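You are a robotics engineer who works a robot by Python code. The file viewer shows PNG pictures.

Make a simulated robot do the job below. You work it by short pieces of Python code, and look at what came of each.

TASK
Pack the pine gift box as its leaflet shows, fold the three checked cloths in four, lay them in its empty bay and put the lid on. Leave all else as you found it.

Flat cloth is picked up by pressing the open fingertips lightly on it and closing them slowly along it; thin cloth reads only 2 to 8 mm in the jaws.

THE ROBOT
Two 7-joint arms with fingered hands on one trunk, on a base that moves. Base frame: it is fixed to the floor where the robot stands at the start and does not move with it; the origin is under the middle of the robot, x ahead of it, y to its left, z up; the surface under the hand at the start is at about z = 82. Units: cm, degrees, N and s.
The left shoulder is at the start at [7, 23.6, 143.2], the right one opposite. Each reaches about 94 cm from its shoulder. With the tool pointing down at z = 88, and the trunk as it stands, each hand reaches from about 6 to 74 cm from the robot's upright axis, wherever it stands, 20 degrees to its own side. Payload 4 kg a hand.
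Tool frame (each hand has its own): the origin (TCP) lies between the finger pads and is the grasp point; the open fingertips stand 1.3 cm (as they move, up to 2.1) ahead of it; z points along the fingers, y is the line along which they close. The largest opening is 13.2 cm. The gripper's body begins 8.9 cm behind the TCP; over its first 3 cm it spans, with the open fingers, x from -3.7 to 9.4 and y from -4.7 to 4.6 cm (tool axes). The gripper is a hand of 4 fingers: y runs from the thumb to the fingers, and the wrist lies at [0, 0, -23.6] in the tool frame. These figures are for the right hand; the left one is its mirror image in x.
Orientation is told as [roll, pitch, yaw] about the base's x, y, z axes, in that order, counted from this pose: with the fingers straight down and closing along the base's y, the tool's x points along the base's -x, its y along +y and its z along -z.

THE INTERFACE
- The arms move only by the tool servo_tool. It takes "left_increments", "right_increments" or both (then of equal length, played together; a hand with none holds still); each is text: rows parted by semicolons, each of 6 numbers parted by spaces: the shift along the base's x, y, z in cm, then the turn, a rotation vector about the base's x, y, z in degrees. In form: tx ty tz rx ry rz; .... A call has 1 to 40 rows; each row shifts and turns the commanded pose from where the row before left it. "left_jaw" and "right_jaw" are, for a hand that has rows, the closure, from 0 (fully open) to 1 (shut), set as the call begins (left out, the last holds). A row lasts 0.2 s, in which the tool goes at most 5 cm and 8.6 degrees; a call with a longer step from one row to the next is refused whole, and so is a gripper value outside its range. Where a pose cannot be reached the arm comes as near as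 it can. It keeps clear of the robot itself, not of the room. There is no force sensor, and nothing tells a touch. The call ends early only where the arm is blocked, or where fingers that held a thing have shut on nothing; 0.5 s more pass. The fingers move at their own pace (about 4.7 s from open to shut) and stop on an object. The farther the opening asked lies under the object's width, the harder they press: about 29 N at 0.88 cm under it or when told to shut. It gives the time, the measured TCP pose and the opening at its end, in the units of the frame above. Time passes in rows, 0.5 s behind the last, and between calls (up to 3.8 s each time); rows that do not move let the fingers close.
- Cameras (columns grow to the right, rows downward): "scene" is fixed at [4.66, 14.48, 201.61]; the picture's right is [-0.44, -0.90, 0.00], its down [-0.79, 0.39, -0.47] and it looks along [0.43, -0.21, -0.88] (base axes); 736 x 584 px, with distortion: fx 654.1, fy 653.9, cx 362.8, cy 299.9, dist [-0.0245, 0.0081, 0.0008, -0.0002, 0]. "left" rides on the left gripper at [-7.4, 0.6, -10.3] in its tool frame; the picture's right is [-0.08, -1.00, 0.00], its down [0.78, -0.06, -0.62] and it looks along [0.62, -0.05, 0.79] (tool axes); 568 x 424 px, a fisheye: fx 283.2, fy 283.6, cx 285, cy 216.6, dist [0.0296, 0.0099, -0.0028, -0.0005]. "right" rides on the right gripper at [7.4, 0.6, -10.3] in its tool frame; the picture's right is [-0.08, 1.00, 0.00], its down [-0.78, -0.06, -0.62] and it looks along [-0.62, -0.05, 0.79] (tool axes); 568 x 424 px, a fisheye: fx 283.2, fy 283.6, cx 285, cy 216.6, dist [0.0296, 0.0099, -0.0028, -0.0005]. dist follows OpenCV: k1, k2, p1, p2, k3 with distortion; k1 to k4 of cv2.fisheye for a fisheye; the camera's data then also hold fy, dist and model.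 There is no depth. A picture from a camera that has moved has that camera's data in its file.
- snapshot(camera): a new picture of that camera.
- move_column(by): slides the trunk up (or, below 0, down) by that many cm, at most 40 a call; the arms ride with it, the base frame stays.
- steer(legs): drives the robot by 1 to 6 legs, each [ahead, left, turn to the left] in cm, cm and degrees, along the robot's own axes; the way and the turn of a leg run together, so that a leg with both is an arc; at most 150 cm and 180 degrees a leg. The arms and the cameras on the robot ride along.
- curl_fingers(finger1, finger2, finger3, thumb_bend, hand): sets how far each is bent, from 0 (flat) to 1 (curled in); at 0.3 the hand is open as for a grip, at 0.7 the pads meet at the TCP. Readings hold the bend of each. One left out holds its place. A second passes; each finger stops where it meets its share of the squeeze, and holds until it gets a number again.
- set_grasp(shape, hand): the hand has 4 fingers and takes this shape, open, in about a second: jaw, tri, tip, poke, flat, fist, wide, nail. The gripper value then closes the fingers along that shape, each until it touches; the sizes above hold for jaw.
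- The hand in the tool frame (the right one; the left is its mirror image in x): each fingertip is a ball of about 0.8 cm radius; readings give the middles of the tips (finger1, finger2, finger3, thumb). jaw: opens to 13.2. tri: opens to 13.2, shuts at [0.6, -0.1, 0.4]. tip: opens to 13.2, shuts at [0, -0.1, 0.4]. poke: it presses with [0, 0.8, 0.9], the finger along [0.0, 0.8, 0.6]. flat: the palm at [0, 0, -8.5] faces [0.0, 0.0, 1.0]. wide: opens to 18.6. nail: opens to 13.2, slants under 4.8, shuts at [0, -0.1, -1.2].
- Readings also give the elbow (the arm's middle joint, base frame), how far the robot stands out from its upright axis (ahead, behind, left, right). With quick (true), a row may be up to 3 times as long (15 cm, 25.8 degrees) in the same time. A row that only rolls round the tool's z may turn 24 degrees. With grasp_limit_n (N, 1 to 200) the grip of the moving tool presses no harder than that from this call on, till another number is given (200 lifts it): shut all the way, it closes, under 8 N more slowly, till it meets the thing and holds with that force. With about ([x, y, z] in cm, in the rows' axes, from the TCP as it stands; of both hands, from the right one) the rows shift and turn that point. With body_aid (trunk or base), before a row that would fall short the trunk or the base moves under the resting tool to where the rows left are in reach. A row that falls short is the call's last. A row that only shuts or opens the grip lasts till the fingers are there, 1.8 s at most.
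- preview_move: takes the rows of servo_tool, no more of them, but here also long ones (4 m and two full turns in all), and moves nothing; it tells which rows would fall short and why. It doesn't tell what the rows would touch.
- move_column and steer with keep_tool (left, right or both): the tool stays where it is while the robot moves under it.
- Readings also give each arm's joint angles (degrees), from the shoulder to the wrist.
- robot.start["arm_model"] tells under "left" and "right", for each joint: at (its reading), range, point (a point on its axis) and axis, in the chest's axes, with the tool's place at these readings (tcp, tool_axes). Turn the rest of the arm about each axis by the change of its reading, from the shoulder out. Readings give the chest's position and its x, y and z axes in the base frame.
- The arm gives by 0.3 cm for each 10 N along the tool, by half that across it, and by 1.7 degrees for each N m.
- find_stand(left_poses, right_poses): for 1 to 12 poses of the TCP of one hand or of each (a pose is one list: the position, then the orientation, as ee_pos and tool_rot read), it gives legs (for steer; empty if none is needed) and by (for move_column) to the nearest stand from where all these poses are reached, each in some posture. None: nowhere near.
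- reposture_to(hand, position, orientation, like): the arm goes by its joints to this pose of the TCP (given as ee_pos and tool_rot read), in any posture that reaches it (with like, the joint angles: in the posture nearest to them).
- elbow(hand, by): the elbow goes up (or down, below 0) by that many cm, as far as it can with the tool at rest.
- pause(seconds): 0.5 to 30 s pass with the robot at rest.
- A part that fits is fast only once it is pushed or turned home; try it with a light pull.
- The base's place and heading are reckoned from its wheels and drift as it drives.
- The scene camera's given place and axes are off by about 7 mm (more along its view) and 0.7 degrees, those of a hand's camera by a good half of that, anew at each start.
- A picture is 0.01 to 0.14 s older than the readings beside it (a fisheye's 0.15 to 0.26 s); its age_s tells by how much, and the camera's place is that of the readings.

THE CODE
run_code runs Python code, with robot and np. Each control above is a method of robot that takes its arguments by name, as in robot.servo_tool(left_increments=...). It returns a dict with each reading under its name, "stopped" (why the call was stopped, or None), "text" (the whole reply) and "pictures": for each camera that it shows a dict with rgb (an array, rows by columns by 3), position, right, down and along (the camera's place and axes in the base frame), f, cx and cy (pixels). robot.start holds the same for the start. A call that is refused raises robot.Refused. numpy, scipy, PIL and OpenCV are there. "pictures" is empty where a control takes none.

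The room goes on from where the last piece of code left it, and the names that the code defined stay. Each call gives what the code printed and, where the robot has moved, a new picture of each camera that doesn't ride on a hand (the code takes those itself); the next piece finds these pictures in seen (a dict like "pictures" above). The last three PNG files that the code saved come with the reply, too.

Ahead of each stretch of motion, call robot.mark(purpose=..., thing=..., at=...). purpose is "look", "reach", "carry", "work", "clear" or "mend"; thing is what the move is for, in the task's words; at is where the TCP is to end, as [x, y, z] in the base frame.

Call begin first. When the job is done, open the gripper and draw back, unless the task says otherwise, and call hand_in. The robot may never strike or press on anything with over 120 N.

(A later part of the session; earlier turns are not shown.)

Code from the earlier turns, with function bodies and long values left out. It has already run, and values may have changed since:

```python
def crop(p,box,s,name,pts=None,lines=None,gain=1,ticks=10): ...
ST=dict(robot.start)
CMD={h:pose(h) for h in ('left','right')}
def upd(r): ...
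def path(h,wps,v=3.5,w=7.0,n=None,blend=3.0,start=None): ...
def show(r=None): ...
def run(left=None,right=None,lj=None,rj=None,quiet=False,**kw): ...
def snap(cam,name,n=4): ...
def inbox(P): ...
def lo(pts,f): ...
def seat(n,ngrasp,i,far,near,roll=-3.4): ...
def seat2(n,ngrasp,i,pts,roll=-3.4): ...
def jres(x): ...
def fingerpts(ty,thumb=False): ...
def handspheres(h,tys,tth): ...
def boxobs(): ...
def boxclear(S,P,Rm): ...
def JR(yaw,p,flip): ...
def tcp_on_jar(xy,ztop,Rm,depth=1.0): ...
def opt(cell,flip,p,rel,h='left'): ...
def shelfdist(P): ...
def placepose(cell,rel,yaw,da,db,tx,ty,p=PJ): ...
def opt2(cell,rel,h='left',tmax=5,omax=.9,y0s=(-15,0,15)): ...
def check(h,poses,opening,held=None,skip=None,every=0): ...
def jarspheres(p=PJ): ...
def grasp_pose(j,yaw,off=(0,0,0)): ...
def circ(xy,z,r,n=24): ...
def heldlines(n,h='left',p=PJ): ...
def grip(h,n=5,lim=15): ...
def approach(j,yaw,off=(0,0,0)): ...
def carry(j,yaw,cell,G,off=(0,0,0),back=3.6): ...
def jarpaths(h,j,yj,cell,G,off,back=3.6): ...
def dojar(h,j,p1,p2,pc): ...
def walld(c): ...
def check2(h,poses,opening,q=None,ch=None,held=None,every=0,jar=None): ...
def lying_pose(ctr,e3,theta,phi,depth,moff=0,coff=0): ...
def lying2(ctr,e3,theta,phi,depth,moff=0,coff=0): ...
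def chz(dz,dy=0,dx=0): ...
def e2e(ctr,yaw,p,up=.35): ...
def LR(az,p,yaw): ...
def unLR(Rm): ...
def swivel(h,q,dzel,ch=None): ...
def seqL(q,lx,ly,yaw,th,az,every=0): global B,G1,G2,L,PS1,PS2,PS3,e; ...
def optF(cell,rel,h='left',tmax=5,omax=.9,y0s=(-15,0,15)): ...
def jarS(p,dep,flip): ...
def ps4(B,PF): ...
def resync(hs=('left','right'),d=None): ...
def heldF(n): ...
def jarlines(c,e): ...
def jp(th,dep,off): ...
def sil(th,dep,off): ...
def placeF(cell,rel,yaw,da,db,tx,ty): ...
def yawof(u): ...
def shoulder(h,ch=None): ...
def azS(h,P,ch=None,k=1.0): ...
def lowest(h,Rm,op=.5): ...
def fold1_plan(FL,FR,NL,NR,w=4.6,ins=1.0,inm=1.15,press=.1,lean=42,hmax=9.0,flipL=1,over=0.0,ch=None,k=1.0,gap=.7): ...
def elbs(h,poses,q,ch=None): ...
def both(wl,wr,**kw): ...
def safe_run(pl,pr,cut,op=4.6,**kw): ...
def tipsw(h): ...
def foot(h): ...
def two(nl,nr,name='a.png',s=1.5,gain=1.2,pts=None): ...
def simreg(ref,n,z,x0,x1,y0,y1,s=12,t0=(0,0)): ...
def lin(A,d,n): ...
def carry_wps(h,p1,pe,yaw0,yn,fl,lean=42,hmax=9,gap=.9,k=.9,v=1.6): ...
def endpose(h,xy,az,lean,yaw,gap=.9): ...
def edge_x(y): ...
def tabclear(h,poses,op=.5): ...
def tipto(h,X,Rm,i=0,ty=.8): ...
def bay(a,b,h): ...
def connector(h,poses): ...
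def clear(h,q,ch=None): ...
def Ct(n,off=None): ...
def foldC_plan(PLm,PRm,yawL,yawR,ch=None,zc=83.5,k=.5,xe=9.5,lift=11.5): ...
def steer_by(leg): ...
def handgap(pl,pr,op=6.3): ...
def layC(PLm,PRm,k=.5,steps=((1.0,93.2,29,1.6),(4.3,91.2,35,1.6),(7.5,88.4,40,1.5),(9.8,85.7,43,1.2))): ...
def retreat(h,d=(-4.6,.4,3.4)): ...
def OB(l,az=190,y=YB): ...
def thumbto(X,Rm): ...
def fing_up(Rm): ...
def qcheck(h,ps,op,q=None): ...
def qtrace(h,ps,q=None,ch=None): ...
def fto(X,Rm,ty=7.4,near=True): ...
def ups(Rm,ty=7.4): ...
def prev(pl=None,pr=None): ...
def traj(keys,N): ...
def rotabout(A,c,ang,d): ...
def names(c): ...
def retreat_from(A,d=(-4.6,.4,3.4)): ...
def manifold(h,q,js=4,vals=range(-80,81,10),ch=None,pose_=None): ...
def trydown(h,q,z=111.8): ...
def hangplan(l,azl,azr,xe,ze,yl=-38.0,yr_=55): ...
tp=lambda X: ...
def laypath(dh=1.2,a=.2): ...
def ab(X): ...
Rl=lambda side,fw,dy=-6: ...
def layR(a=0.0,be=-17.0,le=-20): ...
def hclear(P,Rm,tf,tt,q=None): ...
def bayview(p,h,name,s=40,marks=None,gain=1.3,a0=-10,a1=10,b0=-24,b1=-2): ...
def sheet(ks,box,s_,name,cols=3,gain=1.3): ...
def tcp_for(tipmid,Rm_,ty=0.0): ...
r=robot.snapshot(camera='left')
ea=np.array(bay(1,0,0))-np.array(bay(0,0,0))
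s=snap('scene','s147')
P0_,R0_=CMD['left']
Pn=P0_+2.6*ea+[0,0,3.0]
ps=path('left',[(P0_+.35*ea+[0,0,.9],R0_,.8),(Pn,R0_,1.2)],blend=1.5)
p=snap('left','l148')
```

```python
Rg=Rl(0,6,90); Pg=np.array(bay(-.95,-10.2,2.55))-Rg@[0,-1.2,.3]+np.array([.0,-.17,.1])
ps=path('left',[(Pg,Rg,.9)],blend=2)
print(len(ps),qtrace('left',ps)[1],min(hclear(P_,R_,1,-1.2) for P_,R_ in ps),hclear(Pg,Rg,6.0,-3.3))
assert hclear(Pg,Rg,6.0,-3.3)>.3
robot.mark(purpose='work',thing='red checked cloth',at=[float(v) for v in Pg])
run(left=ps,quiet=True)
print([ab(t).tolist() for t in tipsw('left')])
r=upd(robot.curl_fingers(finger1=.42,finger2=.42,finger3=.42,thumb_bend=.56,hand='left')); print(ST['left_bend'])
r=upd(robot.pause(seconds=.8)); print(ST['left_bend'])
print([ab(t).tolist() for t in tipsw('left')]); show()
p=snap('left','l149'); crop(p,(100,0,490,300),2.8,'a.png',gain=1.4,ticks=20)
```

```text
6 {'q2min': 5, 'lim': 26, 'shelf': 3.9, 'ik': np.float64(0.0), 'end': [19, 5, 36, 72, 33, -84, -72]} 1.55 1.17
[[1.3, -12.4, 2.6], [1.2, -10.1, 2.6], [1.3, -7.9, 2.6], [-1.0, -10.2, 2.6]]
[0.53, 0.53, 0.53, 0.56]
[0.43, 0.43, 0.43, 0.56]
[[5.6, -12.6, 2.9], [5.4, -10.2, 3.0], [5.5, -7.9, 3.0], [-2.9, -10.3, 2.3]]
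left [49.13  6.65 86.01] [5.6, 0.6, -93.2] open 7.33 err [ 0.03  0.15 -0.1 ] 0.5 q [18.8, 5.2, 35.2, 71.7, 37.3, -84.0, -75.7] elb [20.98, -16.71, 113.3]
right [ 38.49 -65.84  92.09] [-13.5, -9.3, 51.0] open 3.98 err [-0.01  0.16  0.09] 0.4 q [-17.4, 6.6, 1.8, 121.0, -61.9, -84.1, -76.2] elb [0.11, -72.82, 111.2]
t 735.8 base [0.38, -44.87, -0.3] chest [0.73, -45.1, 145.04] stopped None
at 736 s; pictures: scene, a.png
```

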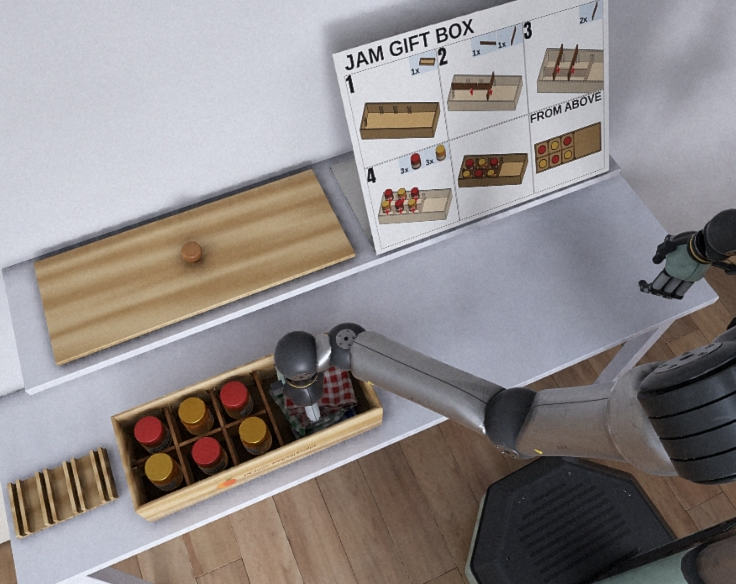

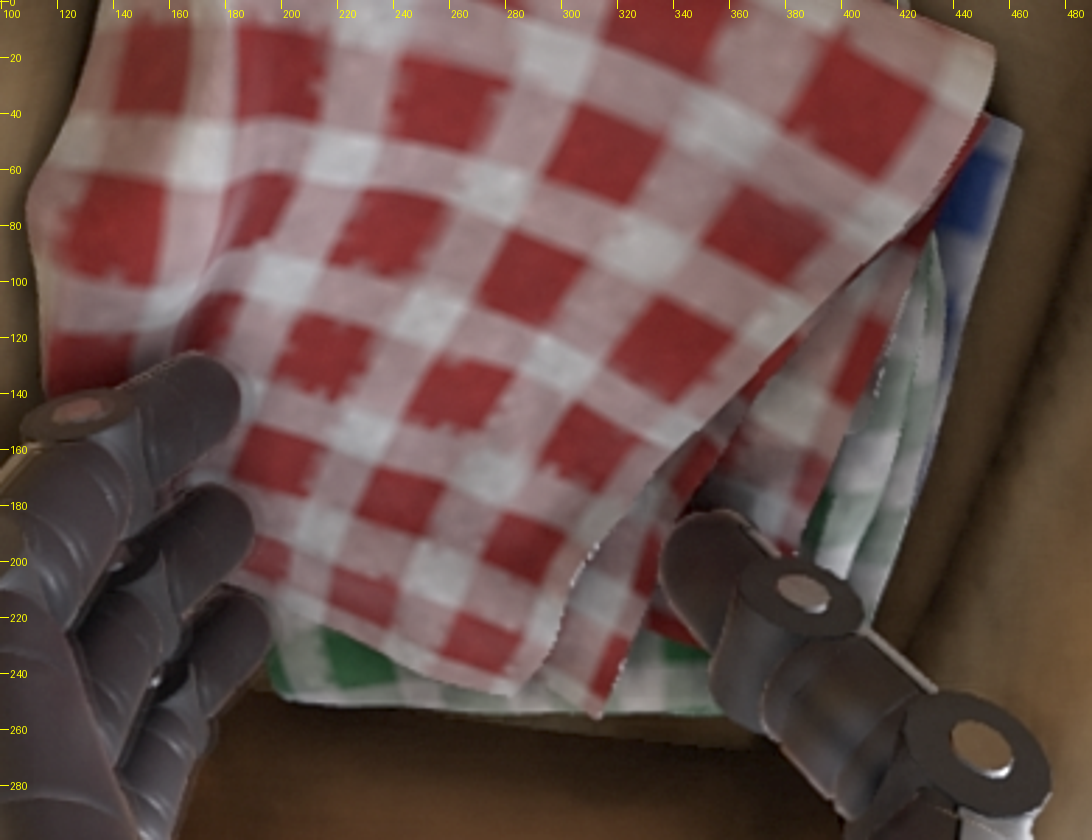

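```python
for fw in (11,13):
  for ty in (1.3,2.2):
    Rg=Rl(0,fw,88); Pg=np.array(bay(.3,-9.6,2.6))-Rg@[0,-3.1,.35]; Re=Rl(0,fw-2,92); Pe=np.array(bay(-2.8,-8.7,2.55))-Re@[0,-3.1,.35]
    ps=path('left',[(Pg+[0,0,2.5],Rg,1.5),(Pg,Rg,1),(Pe,Re,.7)],blend=2)
    print(fw,ty,qtrace('left',ps)[1],hclear(Pg,Rg,ty,-3.1),hclear(Pe,Re,ty,-3.1),ab(Pg+Rg@[0,ty,.5]),ab(Pe+Re@[2.3,ty,.5]))
```

```text
11 1.3 {'q2min': 3, 'lim': 26, 'shelf': 2.6, 'ik': np.float64(0.0), 'end': [21, 4, 42, 71, 35, -82, -77]} 0.33 1.12 [ 4.6 -9.8  3.3] [ 1.5 -6.2  3.1]
11 2.2 {'q2min': 3, 'lim': 26, 'shelf': 2.6, 'ik': np.float64(0.0), 'end': [21, 4, 42, 71, 35, -82, -77]} 0.25 1.11 [ 5.5 -9.8  3.5] [ 2.4 -6.2  3.2]
13 1.3 {'q2min': 2, 'lim': 25, 'shelf': 3.3, 'ik': np.float64(0.0), 'end': [21, 3, 45, 73, 33, -81, -79]} 0.62 1.13 [ 4.6 -9.8  3.4] [ 1.5 -6.2  3.3]
13 2.2 {'q2min': 2, 'lim': 25, 'shelf': 3.3, 'ik': np.float64(0.0), 'end': [21, 3, 45, 73, 33, -81, -79]} 0.56 1.11 [ 5.5 -9.8  3.6] [ 2.3 -6.2  3.4]
at 736 s; pictures: none, as the robot has not moved
```

```python
Rg=Rl(0,14,88); off_=np.array([0,-.15,.1]); Pg=np.array(bay(.3,-9.6,2.6))-Rg@[0,-3.1,.35]+off_
P0_,R0_=CMD['left']
Pu=P0_+[0,0,3.0]; Ru=Rl(0,11,89)
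ps=path('left',[(P0_+[0,0,1.5],R0_,1.2),(Pu,Ru,1.5)],blend=1.5)
print(qtrace('left',ps)[1],min(hclear(P_,R_,5.3,-3.1) for P_,R_ in ps))
robot.mark(purpose='mend',thing='red checked cloth',at=[float(v) for v in Pg])
run(left=ps,quiet=True)
r=upd(robot.curl_fingers(finger1=.62,finger2=.62,finger3=.62,hand='left'))
ps=path('left',[(Pg+[-.2,0,2.2],Rg,1.5)],blend=1.5)
print(qtrace('left',ps)[1],min(hclear(P_,R_,3,-3.1) for P_,R_ in ps))
run(left=ps); print([ab(t).tolist() for t in tipsw('left')],ST['left_bend'])
p=snap('left','l150'); crop(p,(100,0,490,300),2.8,'a.png',gain=1.4,ticks=20)
bayview(p,2.1,'b.png',s=44)
```

```text
{'q2min': 2, 'lim': 25, 'shelf': 4.0, 'ik': np.float64(0.0), 'end': [18, 2, 39, 80, 36, -86, -79]} 1.56
{'q2min': 1, 'lim': 24, 'shelf': 3.7, 'ik': np.float64(0.0), 'end': [22, 1, 43, 76, 33, -82, -80]} 0.44
left [51.99  6.9  88.93] [13.6, 1.0, -94.9] open 4.4 err [ 0.05  0.07 -0.09] 0.5 q [21.4, 1.4, 42.3, 77.0, 32.7, -82.6, -79.6] elb [22.3, -18.69, 113.72]
right [ 38.49 -65.84  92.1 ] [-13.5, -9.3, 51.0] open 3.98 err [-0.01  0.16  0.1 ] 0.4 q [-17.4, 6.7, 1.8, 121.0, -61.9, -84.1, -76.2] elb [0.1, -72.9, 111.2]
t 739.6 base [0.38, -44.87, -0.3] chest [0.74, -45.1, 145.04] stopped None
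[[5.3, -12.2, 5.9], [5.3, -9.9, 5.9], [5.4, -7.6, 5.9], [-0.1, -9.7, 4.7]] [0.62, 0.62, 0.62, 0.56]
at 740 s; pictures: scene, a.png, b.png
```

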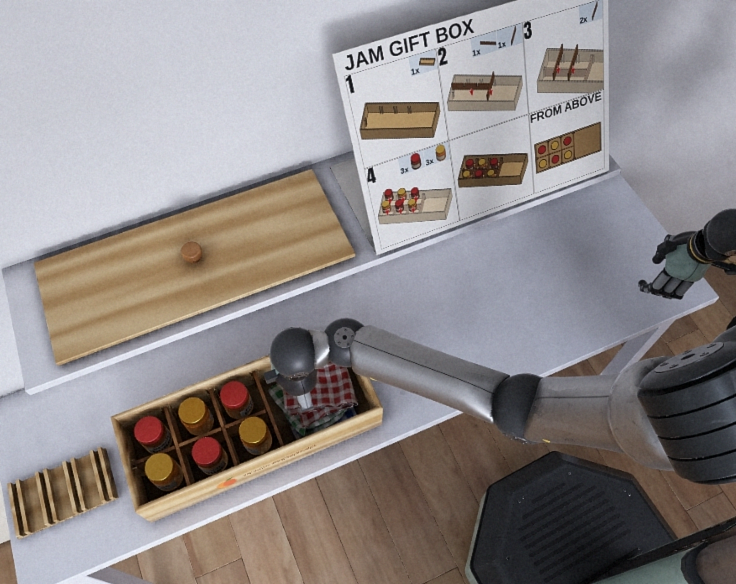

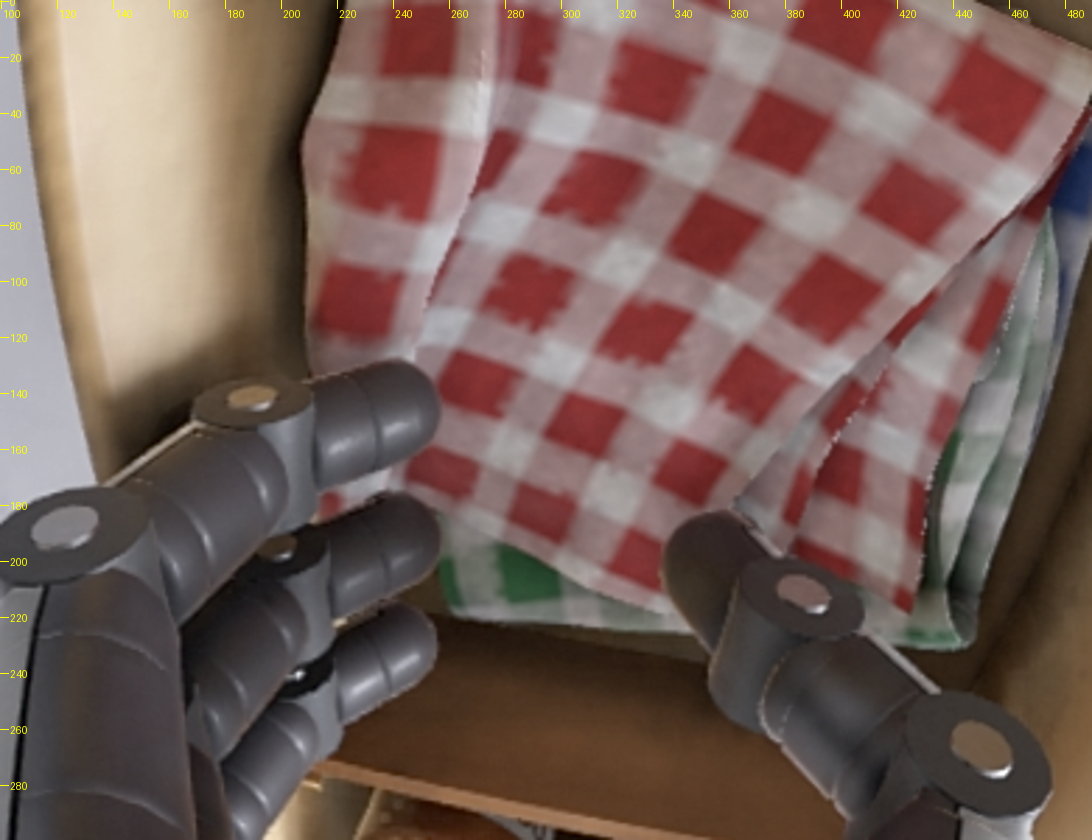

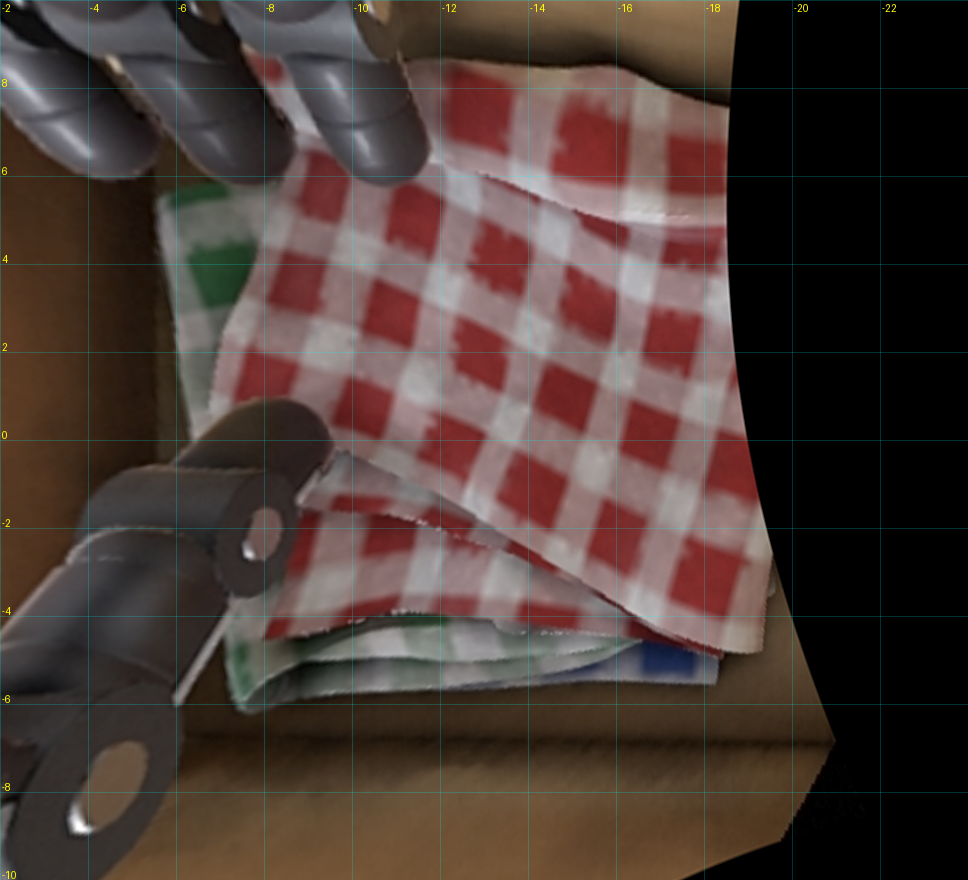

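```python
Rg=Rl(0,14,88); Pg=np.array(bay(1.05,-9.9,2.5))-Rg@[0,-2.3,.35]+off_
Re=Rl(0,11,92); Pe=np.array(bay(-2.4,-8.9,2.5))-Re@[0,-2.3,.35]+off_
ps=path('left',[(Pg,Rg,.8)],blend=1.5); ps2=path('left',[(Pe,Re,.55)],blend=2,start=(Pg,Rg))
c_=min(hclear(P_,R_,2.2,-2.3) for P_,R_ in ps+ps2); inf=qtrace('left',ps+ps2)[1]; print(c_,inf)
assert c_>.2 and inf['shelf']>=3.2
r=upd(robot.curl_fingers(thumb_bend=.615,hand='left'))
robot.mark(purpose='mend',thing='red checked cloth',at=[float(v) for v in Pe])
run(left=ps+ps2); print([ab(t).tolist() for t in tipsw('left')],ST['left_bend'])
p=snap('left','l151'); crop(p,(100,0,490,300),2.8,'a.png',gain=1.4,ticks=20)
bayview(p,1.9,'b.png',s=44)
```

```text
0.63 {'q2min': 0, 'lim': 23, 'shelf': 3.8, 'ik': np.float64(0.0), 'end': [20, 2, 45, 74, 33, -81, -79]}
left [48.8   8.09 86.27] [10.4, 0.0, -91.0] open 3.67 err [ 0.04  0.18 -0.15] 0.7 q [19.7, 2.4, 44.0, 74.6, 33.1, -81.6, -77.5] elb [21.29, -18.01, 113.29]
right [ 38.49 -65.83  92.1 ] [-13.5, -9.3, 51.0] open 3.98 err [-0.01  0.17  0.1 ] 0.4 q [-17.4, 6.6, 1.8, 121.0, -61.9, -84.1, -76.2] elb [0.09, -72.79, 111.2]
t 743.7 base [0.38, -44.87, -0.3] chest [0.72, -45.09, 145.04] stopped None
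[[2.2, -11.0, 3.2], [2.0, -8.7, 3.1], [1.9, -6.4, 3.1], [-2.5, -8.9, 2.5]] [0.62, 0.62, 0.62, 0.61]
at 744 s; pictures: scene, a.png, b.png
```

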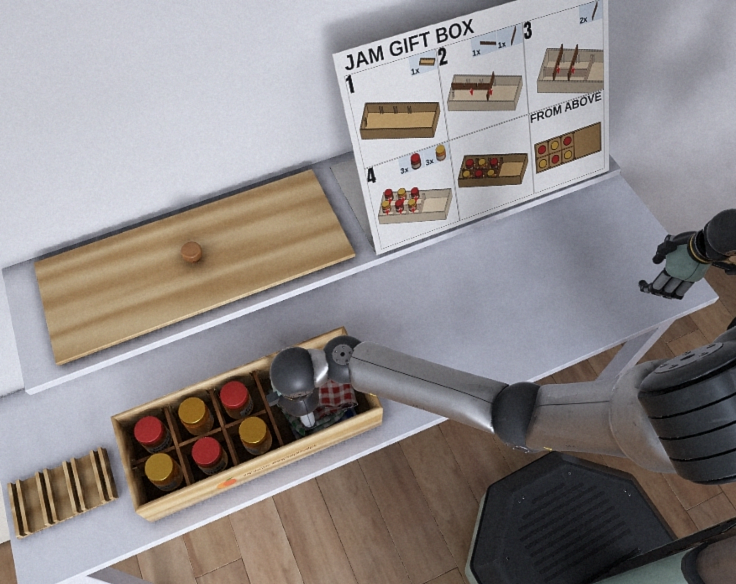

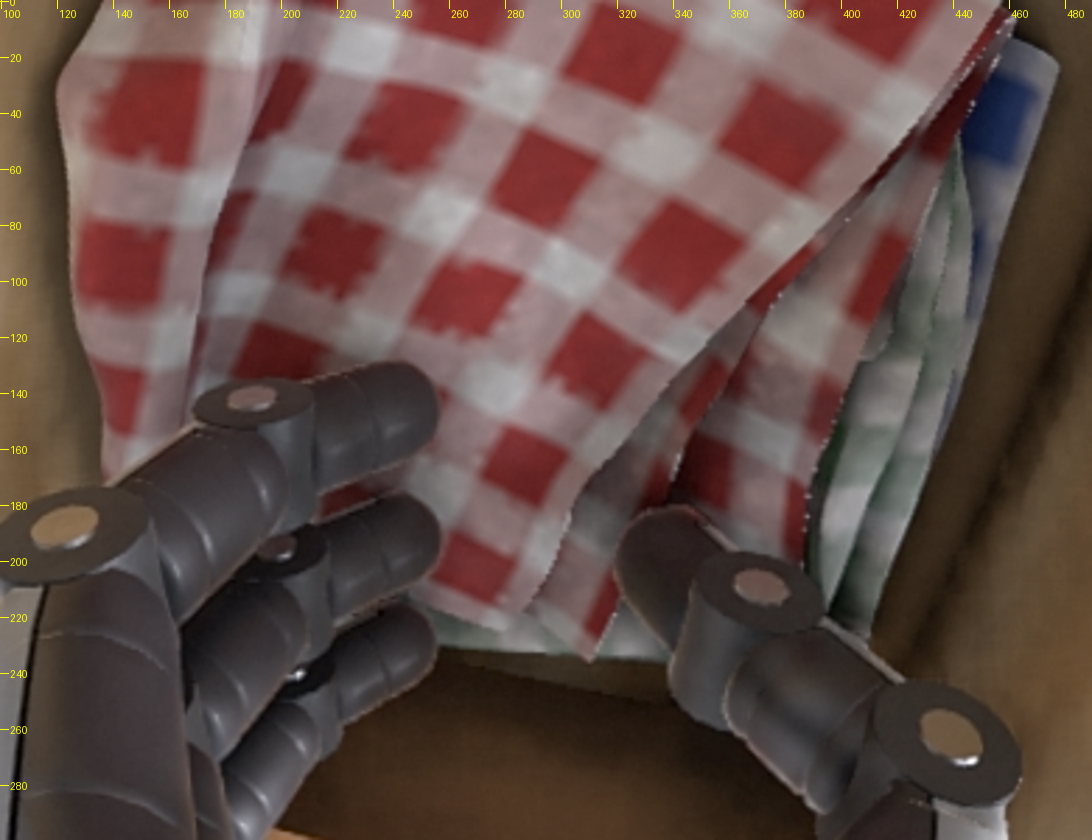

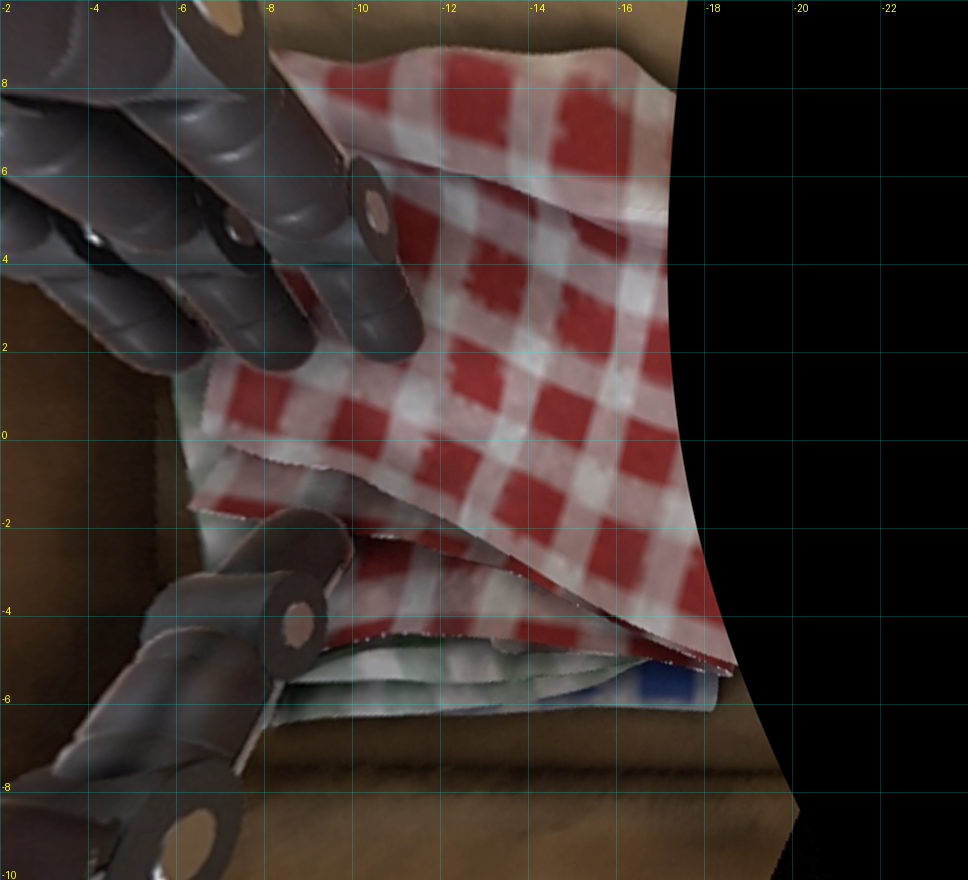

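```python
Rg=Rl(0,14,88); Pg=np.array(bay(1.2,-10.0,2.1))-Rg@[0,-2.3,.35]+off_
Rh=Rl(0,12.5,90); Ph=np.array(bay(-.6,-9.45,2.12))-Rh@[0,-2.3,.35]+off_
P0_,R0_=CMD['left']
ps=path('left',[(P0_+[.4,0,1.2],R0_,1.2),(Pg+[-.2,0,1.3],Rg,1.6),(Pg,Rg,.7)],blend=1.5); ps2=path('left',[(Ph,Rh,.5)],blend=2,start=(Pg,Rg))
c_=min(hclear(P_,R_,2.2,-2.3) for P_,R_ in ps+ps2); inf=qtrace('left',ps+ps2)[1]; print(c_,inf)
assert c_>.2 and inf['shelf']>=3.2
run(left=ps+ps2); print([ab(t).tolist() for t in tipsw('left')],ST['left_bend'])
p=snap('left','l152'); crop(p,(100,0,490,300),2.8,'a.png',gain=1.4,ticks=20)
bayview(p,1.9,'b.png',s=44)
```

```text
0.33 {'q2min': 0, 'lim': 23, 'shelf': 4.6, 'ik': np.float64(0.0), 'end': [22, 1, 46, 73, 31, -79, -79]}
left [50.57  7.33 85.95] [12.3, 0.8, -93.1] open 3.67 err [ 0.07  0.15 -0.14] 0.2 q [21.2, 1.0, 45.3, 73.5, 30.1, -78.8, -77.8] elb [22.1, -18.8, 113.51]
right [ 38.49 -65.85  92.09] [-13.5, -9.3, 51.0] open 3.98 err [-0.01  0.15  0.09] 0.4 q [-17.4, 6.6, 1.8, 121.0, -61.9, -84.1, -76.2] elb [0.09, -72.79, 111.2]
t 746.6 base [0.38, -44.87, -0.3] chest [0.73, -45.11, 145.04] stopped None
[[4.0, -11.7, 2.9], [3.8, -9.4, 2.9], [3.8, -7.1, 2.9], [-0.7, -9.4, 2.1]] [0.62, 0.62, 0.62, 0.61]
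at 747 s; pictures: scene, a.png, b.png
```

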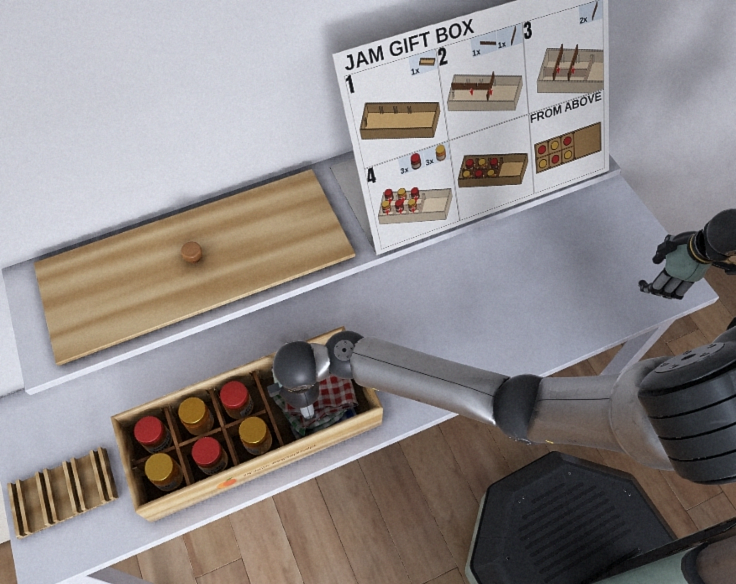

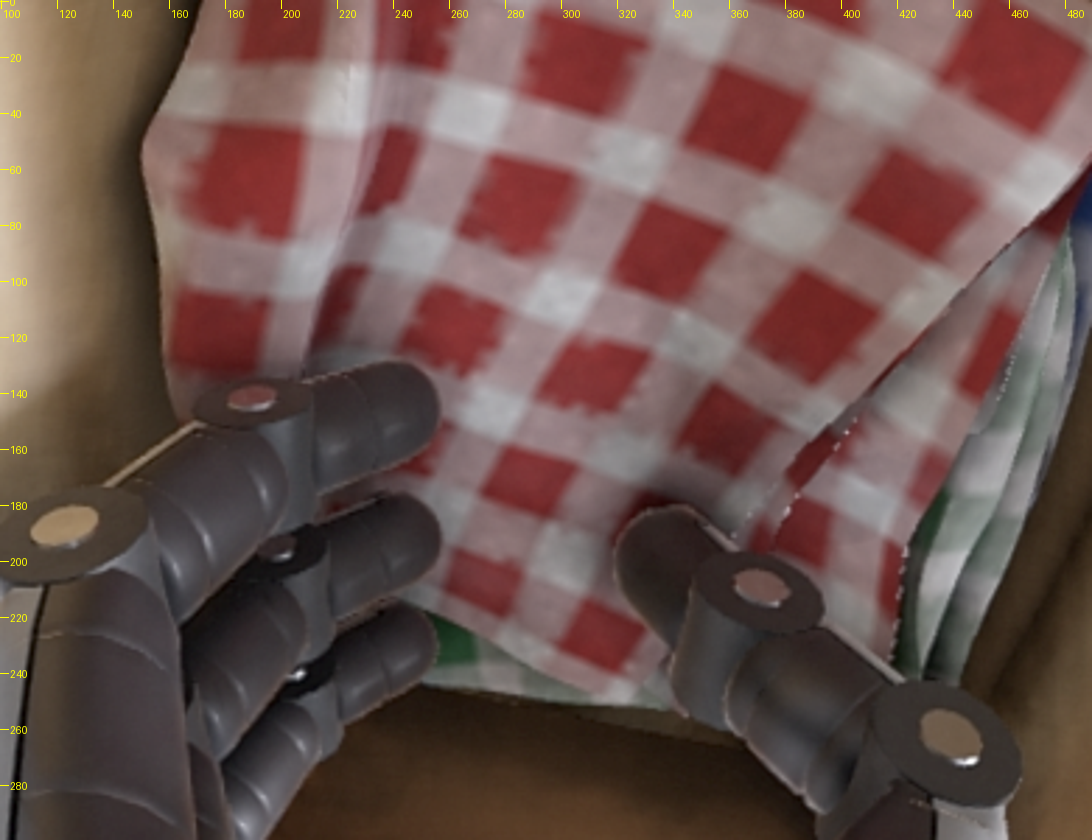

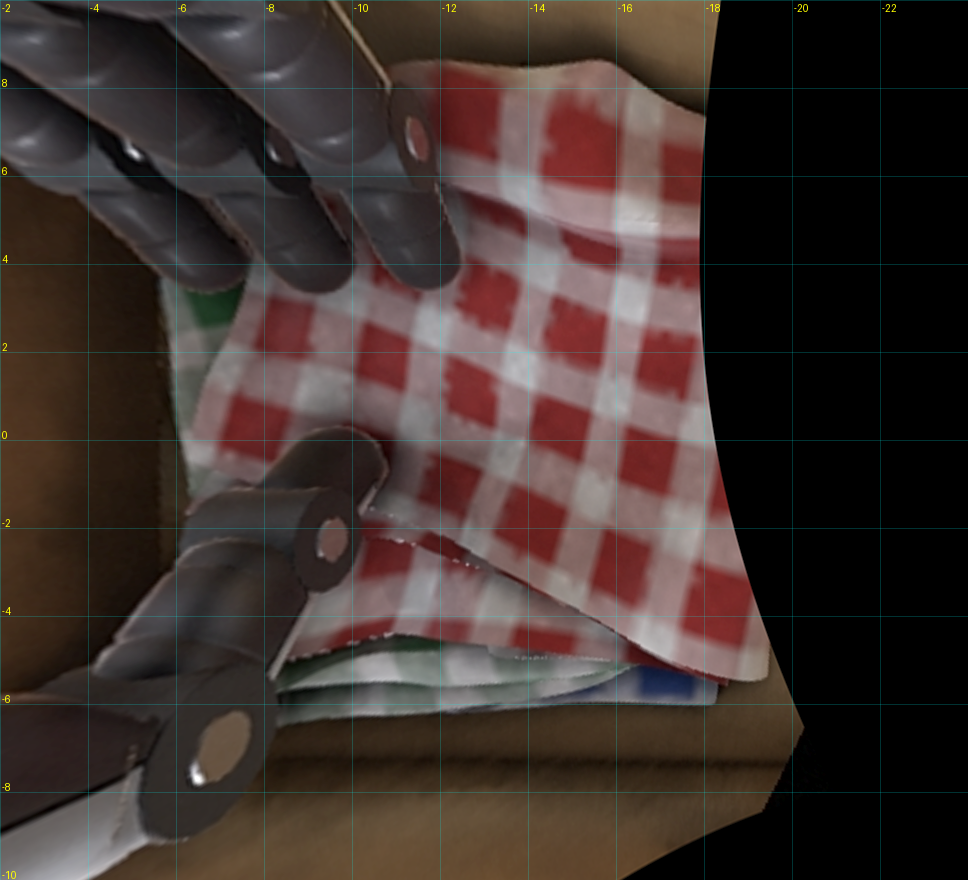

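```python
P0_,R0_=CMD['left']
Re=Rl(0,9,92); Pe=np.array(bay(-2.95,-8.9,1.98))-Re@[0,-2.3,.35]+off_
ps=path('left',[(P0_+[0,0,-.22],R0_,.3)],blend=1); ps2=path('left',[(Pe,Re,.5)],blend=2,start=ps[-1])
c_=min(hclear(P_,R_,2.2,-2.3) for P_,R_ in ps+ps2); inf=qtrace('left',ps+ps2)[1]; print(c_,inf,len(ps),len(ps2))
assert c_>.0 and inf['shelf']>=3.2
run(left=ps+ps2); print([ab(t).tolist() for t in tipsw('left')],ST['left_bend'])
p=snap('left','l153'); crop(p,(100,0,490,300),2.8,'a.png',gain=1.4,ticks=20)
bayview(p,1.9,'b.png',s=44)
```

```text
0.56 {'q2min': 1, 'lim': 24, 'shelf': 6.0, 'ik': np.float64(0.0), 'end': [19, 3, 43, 73, 33, -82, -76]} 2 7
left [48.3   8.09 85.71] [8.6, 0.3, -91.0] open 3.65 err [ 0.06  0.14 -0.11] 0.5 q [18.9, 3.4, 42.0, 73.5, 33.0, -81.8, -75.6] elb [20.91, -17.51, 113.1]
right [ 38.49 -65.84  92.09] [-13.5, -9.3, 51.0] open 3.98 err [-0.01  0.16  0.09] 0.4 q [-17.4, 6.6, 1.8, 121.0, -61.9, -84.1, -76.2] elb [0.09, -72.79, 111.2]
t 748.9 base [0.38, -44.87, -0.3] chest [0.72, -45.09, 145.04] stopped None
[[1.7, -11.0, 2.5], [1.5, -8.7, 2.5], [1.4, -6.4, 2.5], [-3.1, -8.9, 2.1]] [0.62, 0.62, 0.62, 0.61]
at 749 s; pictures: scene, a.png, b.png
```

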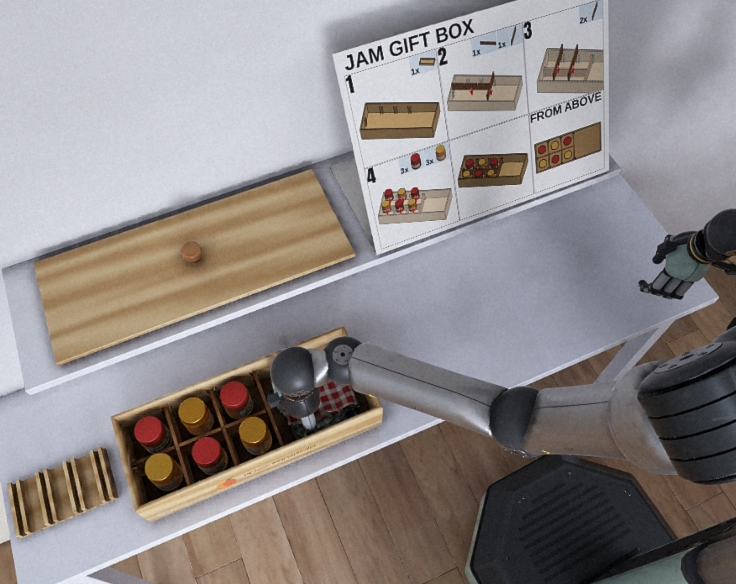

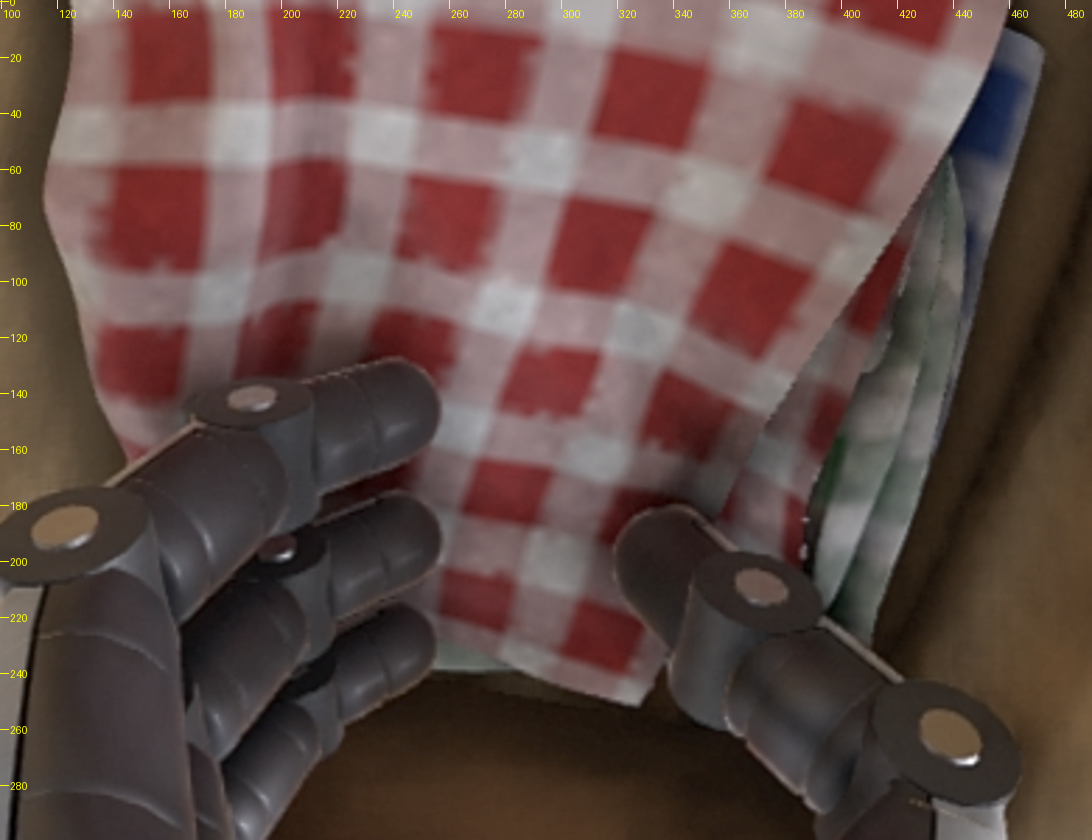

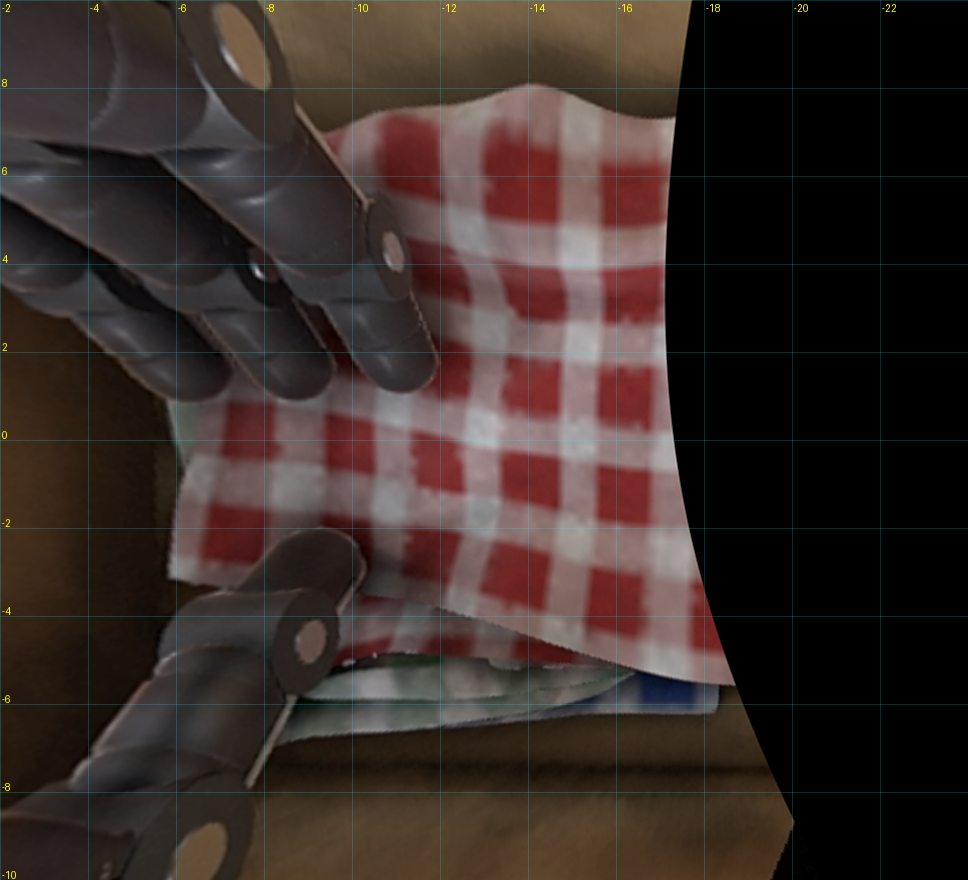

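```python
P0_,R0_=CMD['left']
Ra=Rl(0,14,35); Pa=np.array(bay(-3,-8,17))
ps=path('left',[(P0_+[.6,0,3],R0_,1.5),(P0_+[0,0,8],Rl(0,12,75),3),(Pa,Ra,3)],blend=2)
c_=min(hclear(P_,R_,2.2,-2.3) for P_,R_ in ps); inf=qtrace('left',ps)[1]; print(c_,inf,len(ps))
assert c_>.2 and inf['shelf']>=3.3 and inf['q2min']>-7
robot.mark(purpose='clear',thing='red checked cloth',at=[float(v) for v in Pa])
run(left=ps)
p=snap('left','l154',n=8); s=snap('scene','s154',n=8)
crop(p,(0,0,568,424),2,'a.png',gain=1.3,ticks=20)
bayview(p,1.9,'b.png',s=44)
crop(s,(20,150,380,380),3.5,'c.png',gain=1.1,ticks=20)
```

```text
0.62 {'q2min': 3, 'lim': 12, 'shelf': 4.8, 'ik': np.float64(0.0), 'end': [14, 4, 45, 100, 11, -103, -114]} 13
left [46.03  9.29 99.86] [7.2, 11.6, -147.3] open 3.65 err [ 0.    0.24 -0.17] 0.5 q [13.7, 4.8, 43.8, 99.9, 14.8, -103.4, -116.3] elb [17.82, -16.59, 112.19]
right [ 38.49 -65.82  92.1 ] [-13.5, -9.3, 51.0] open 3.98 err [-0.01  0.18  0.1 ] 0.4 q [-17.3, 6.7, 1.7, 120.9, -61.8, -84.1, -76.1] elb [0.09, -72.9, 111.18]
t 751.8 base [0.38, -44.87, -0.3] chest [0.69, -45.08, 145.05] stopped None
at 752 s; pictures: scene, a.png, b.png, c.png
```

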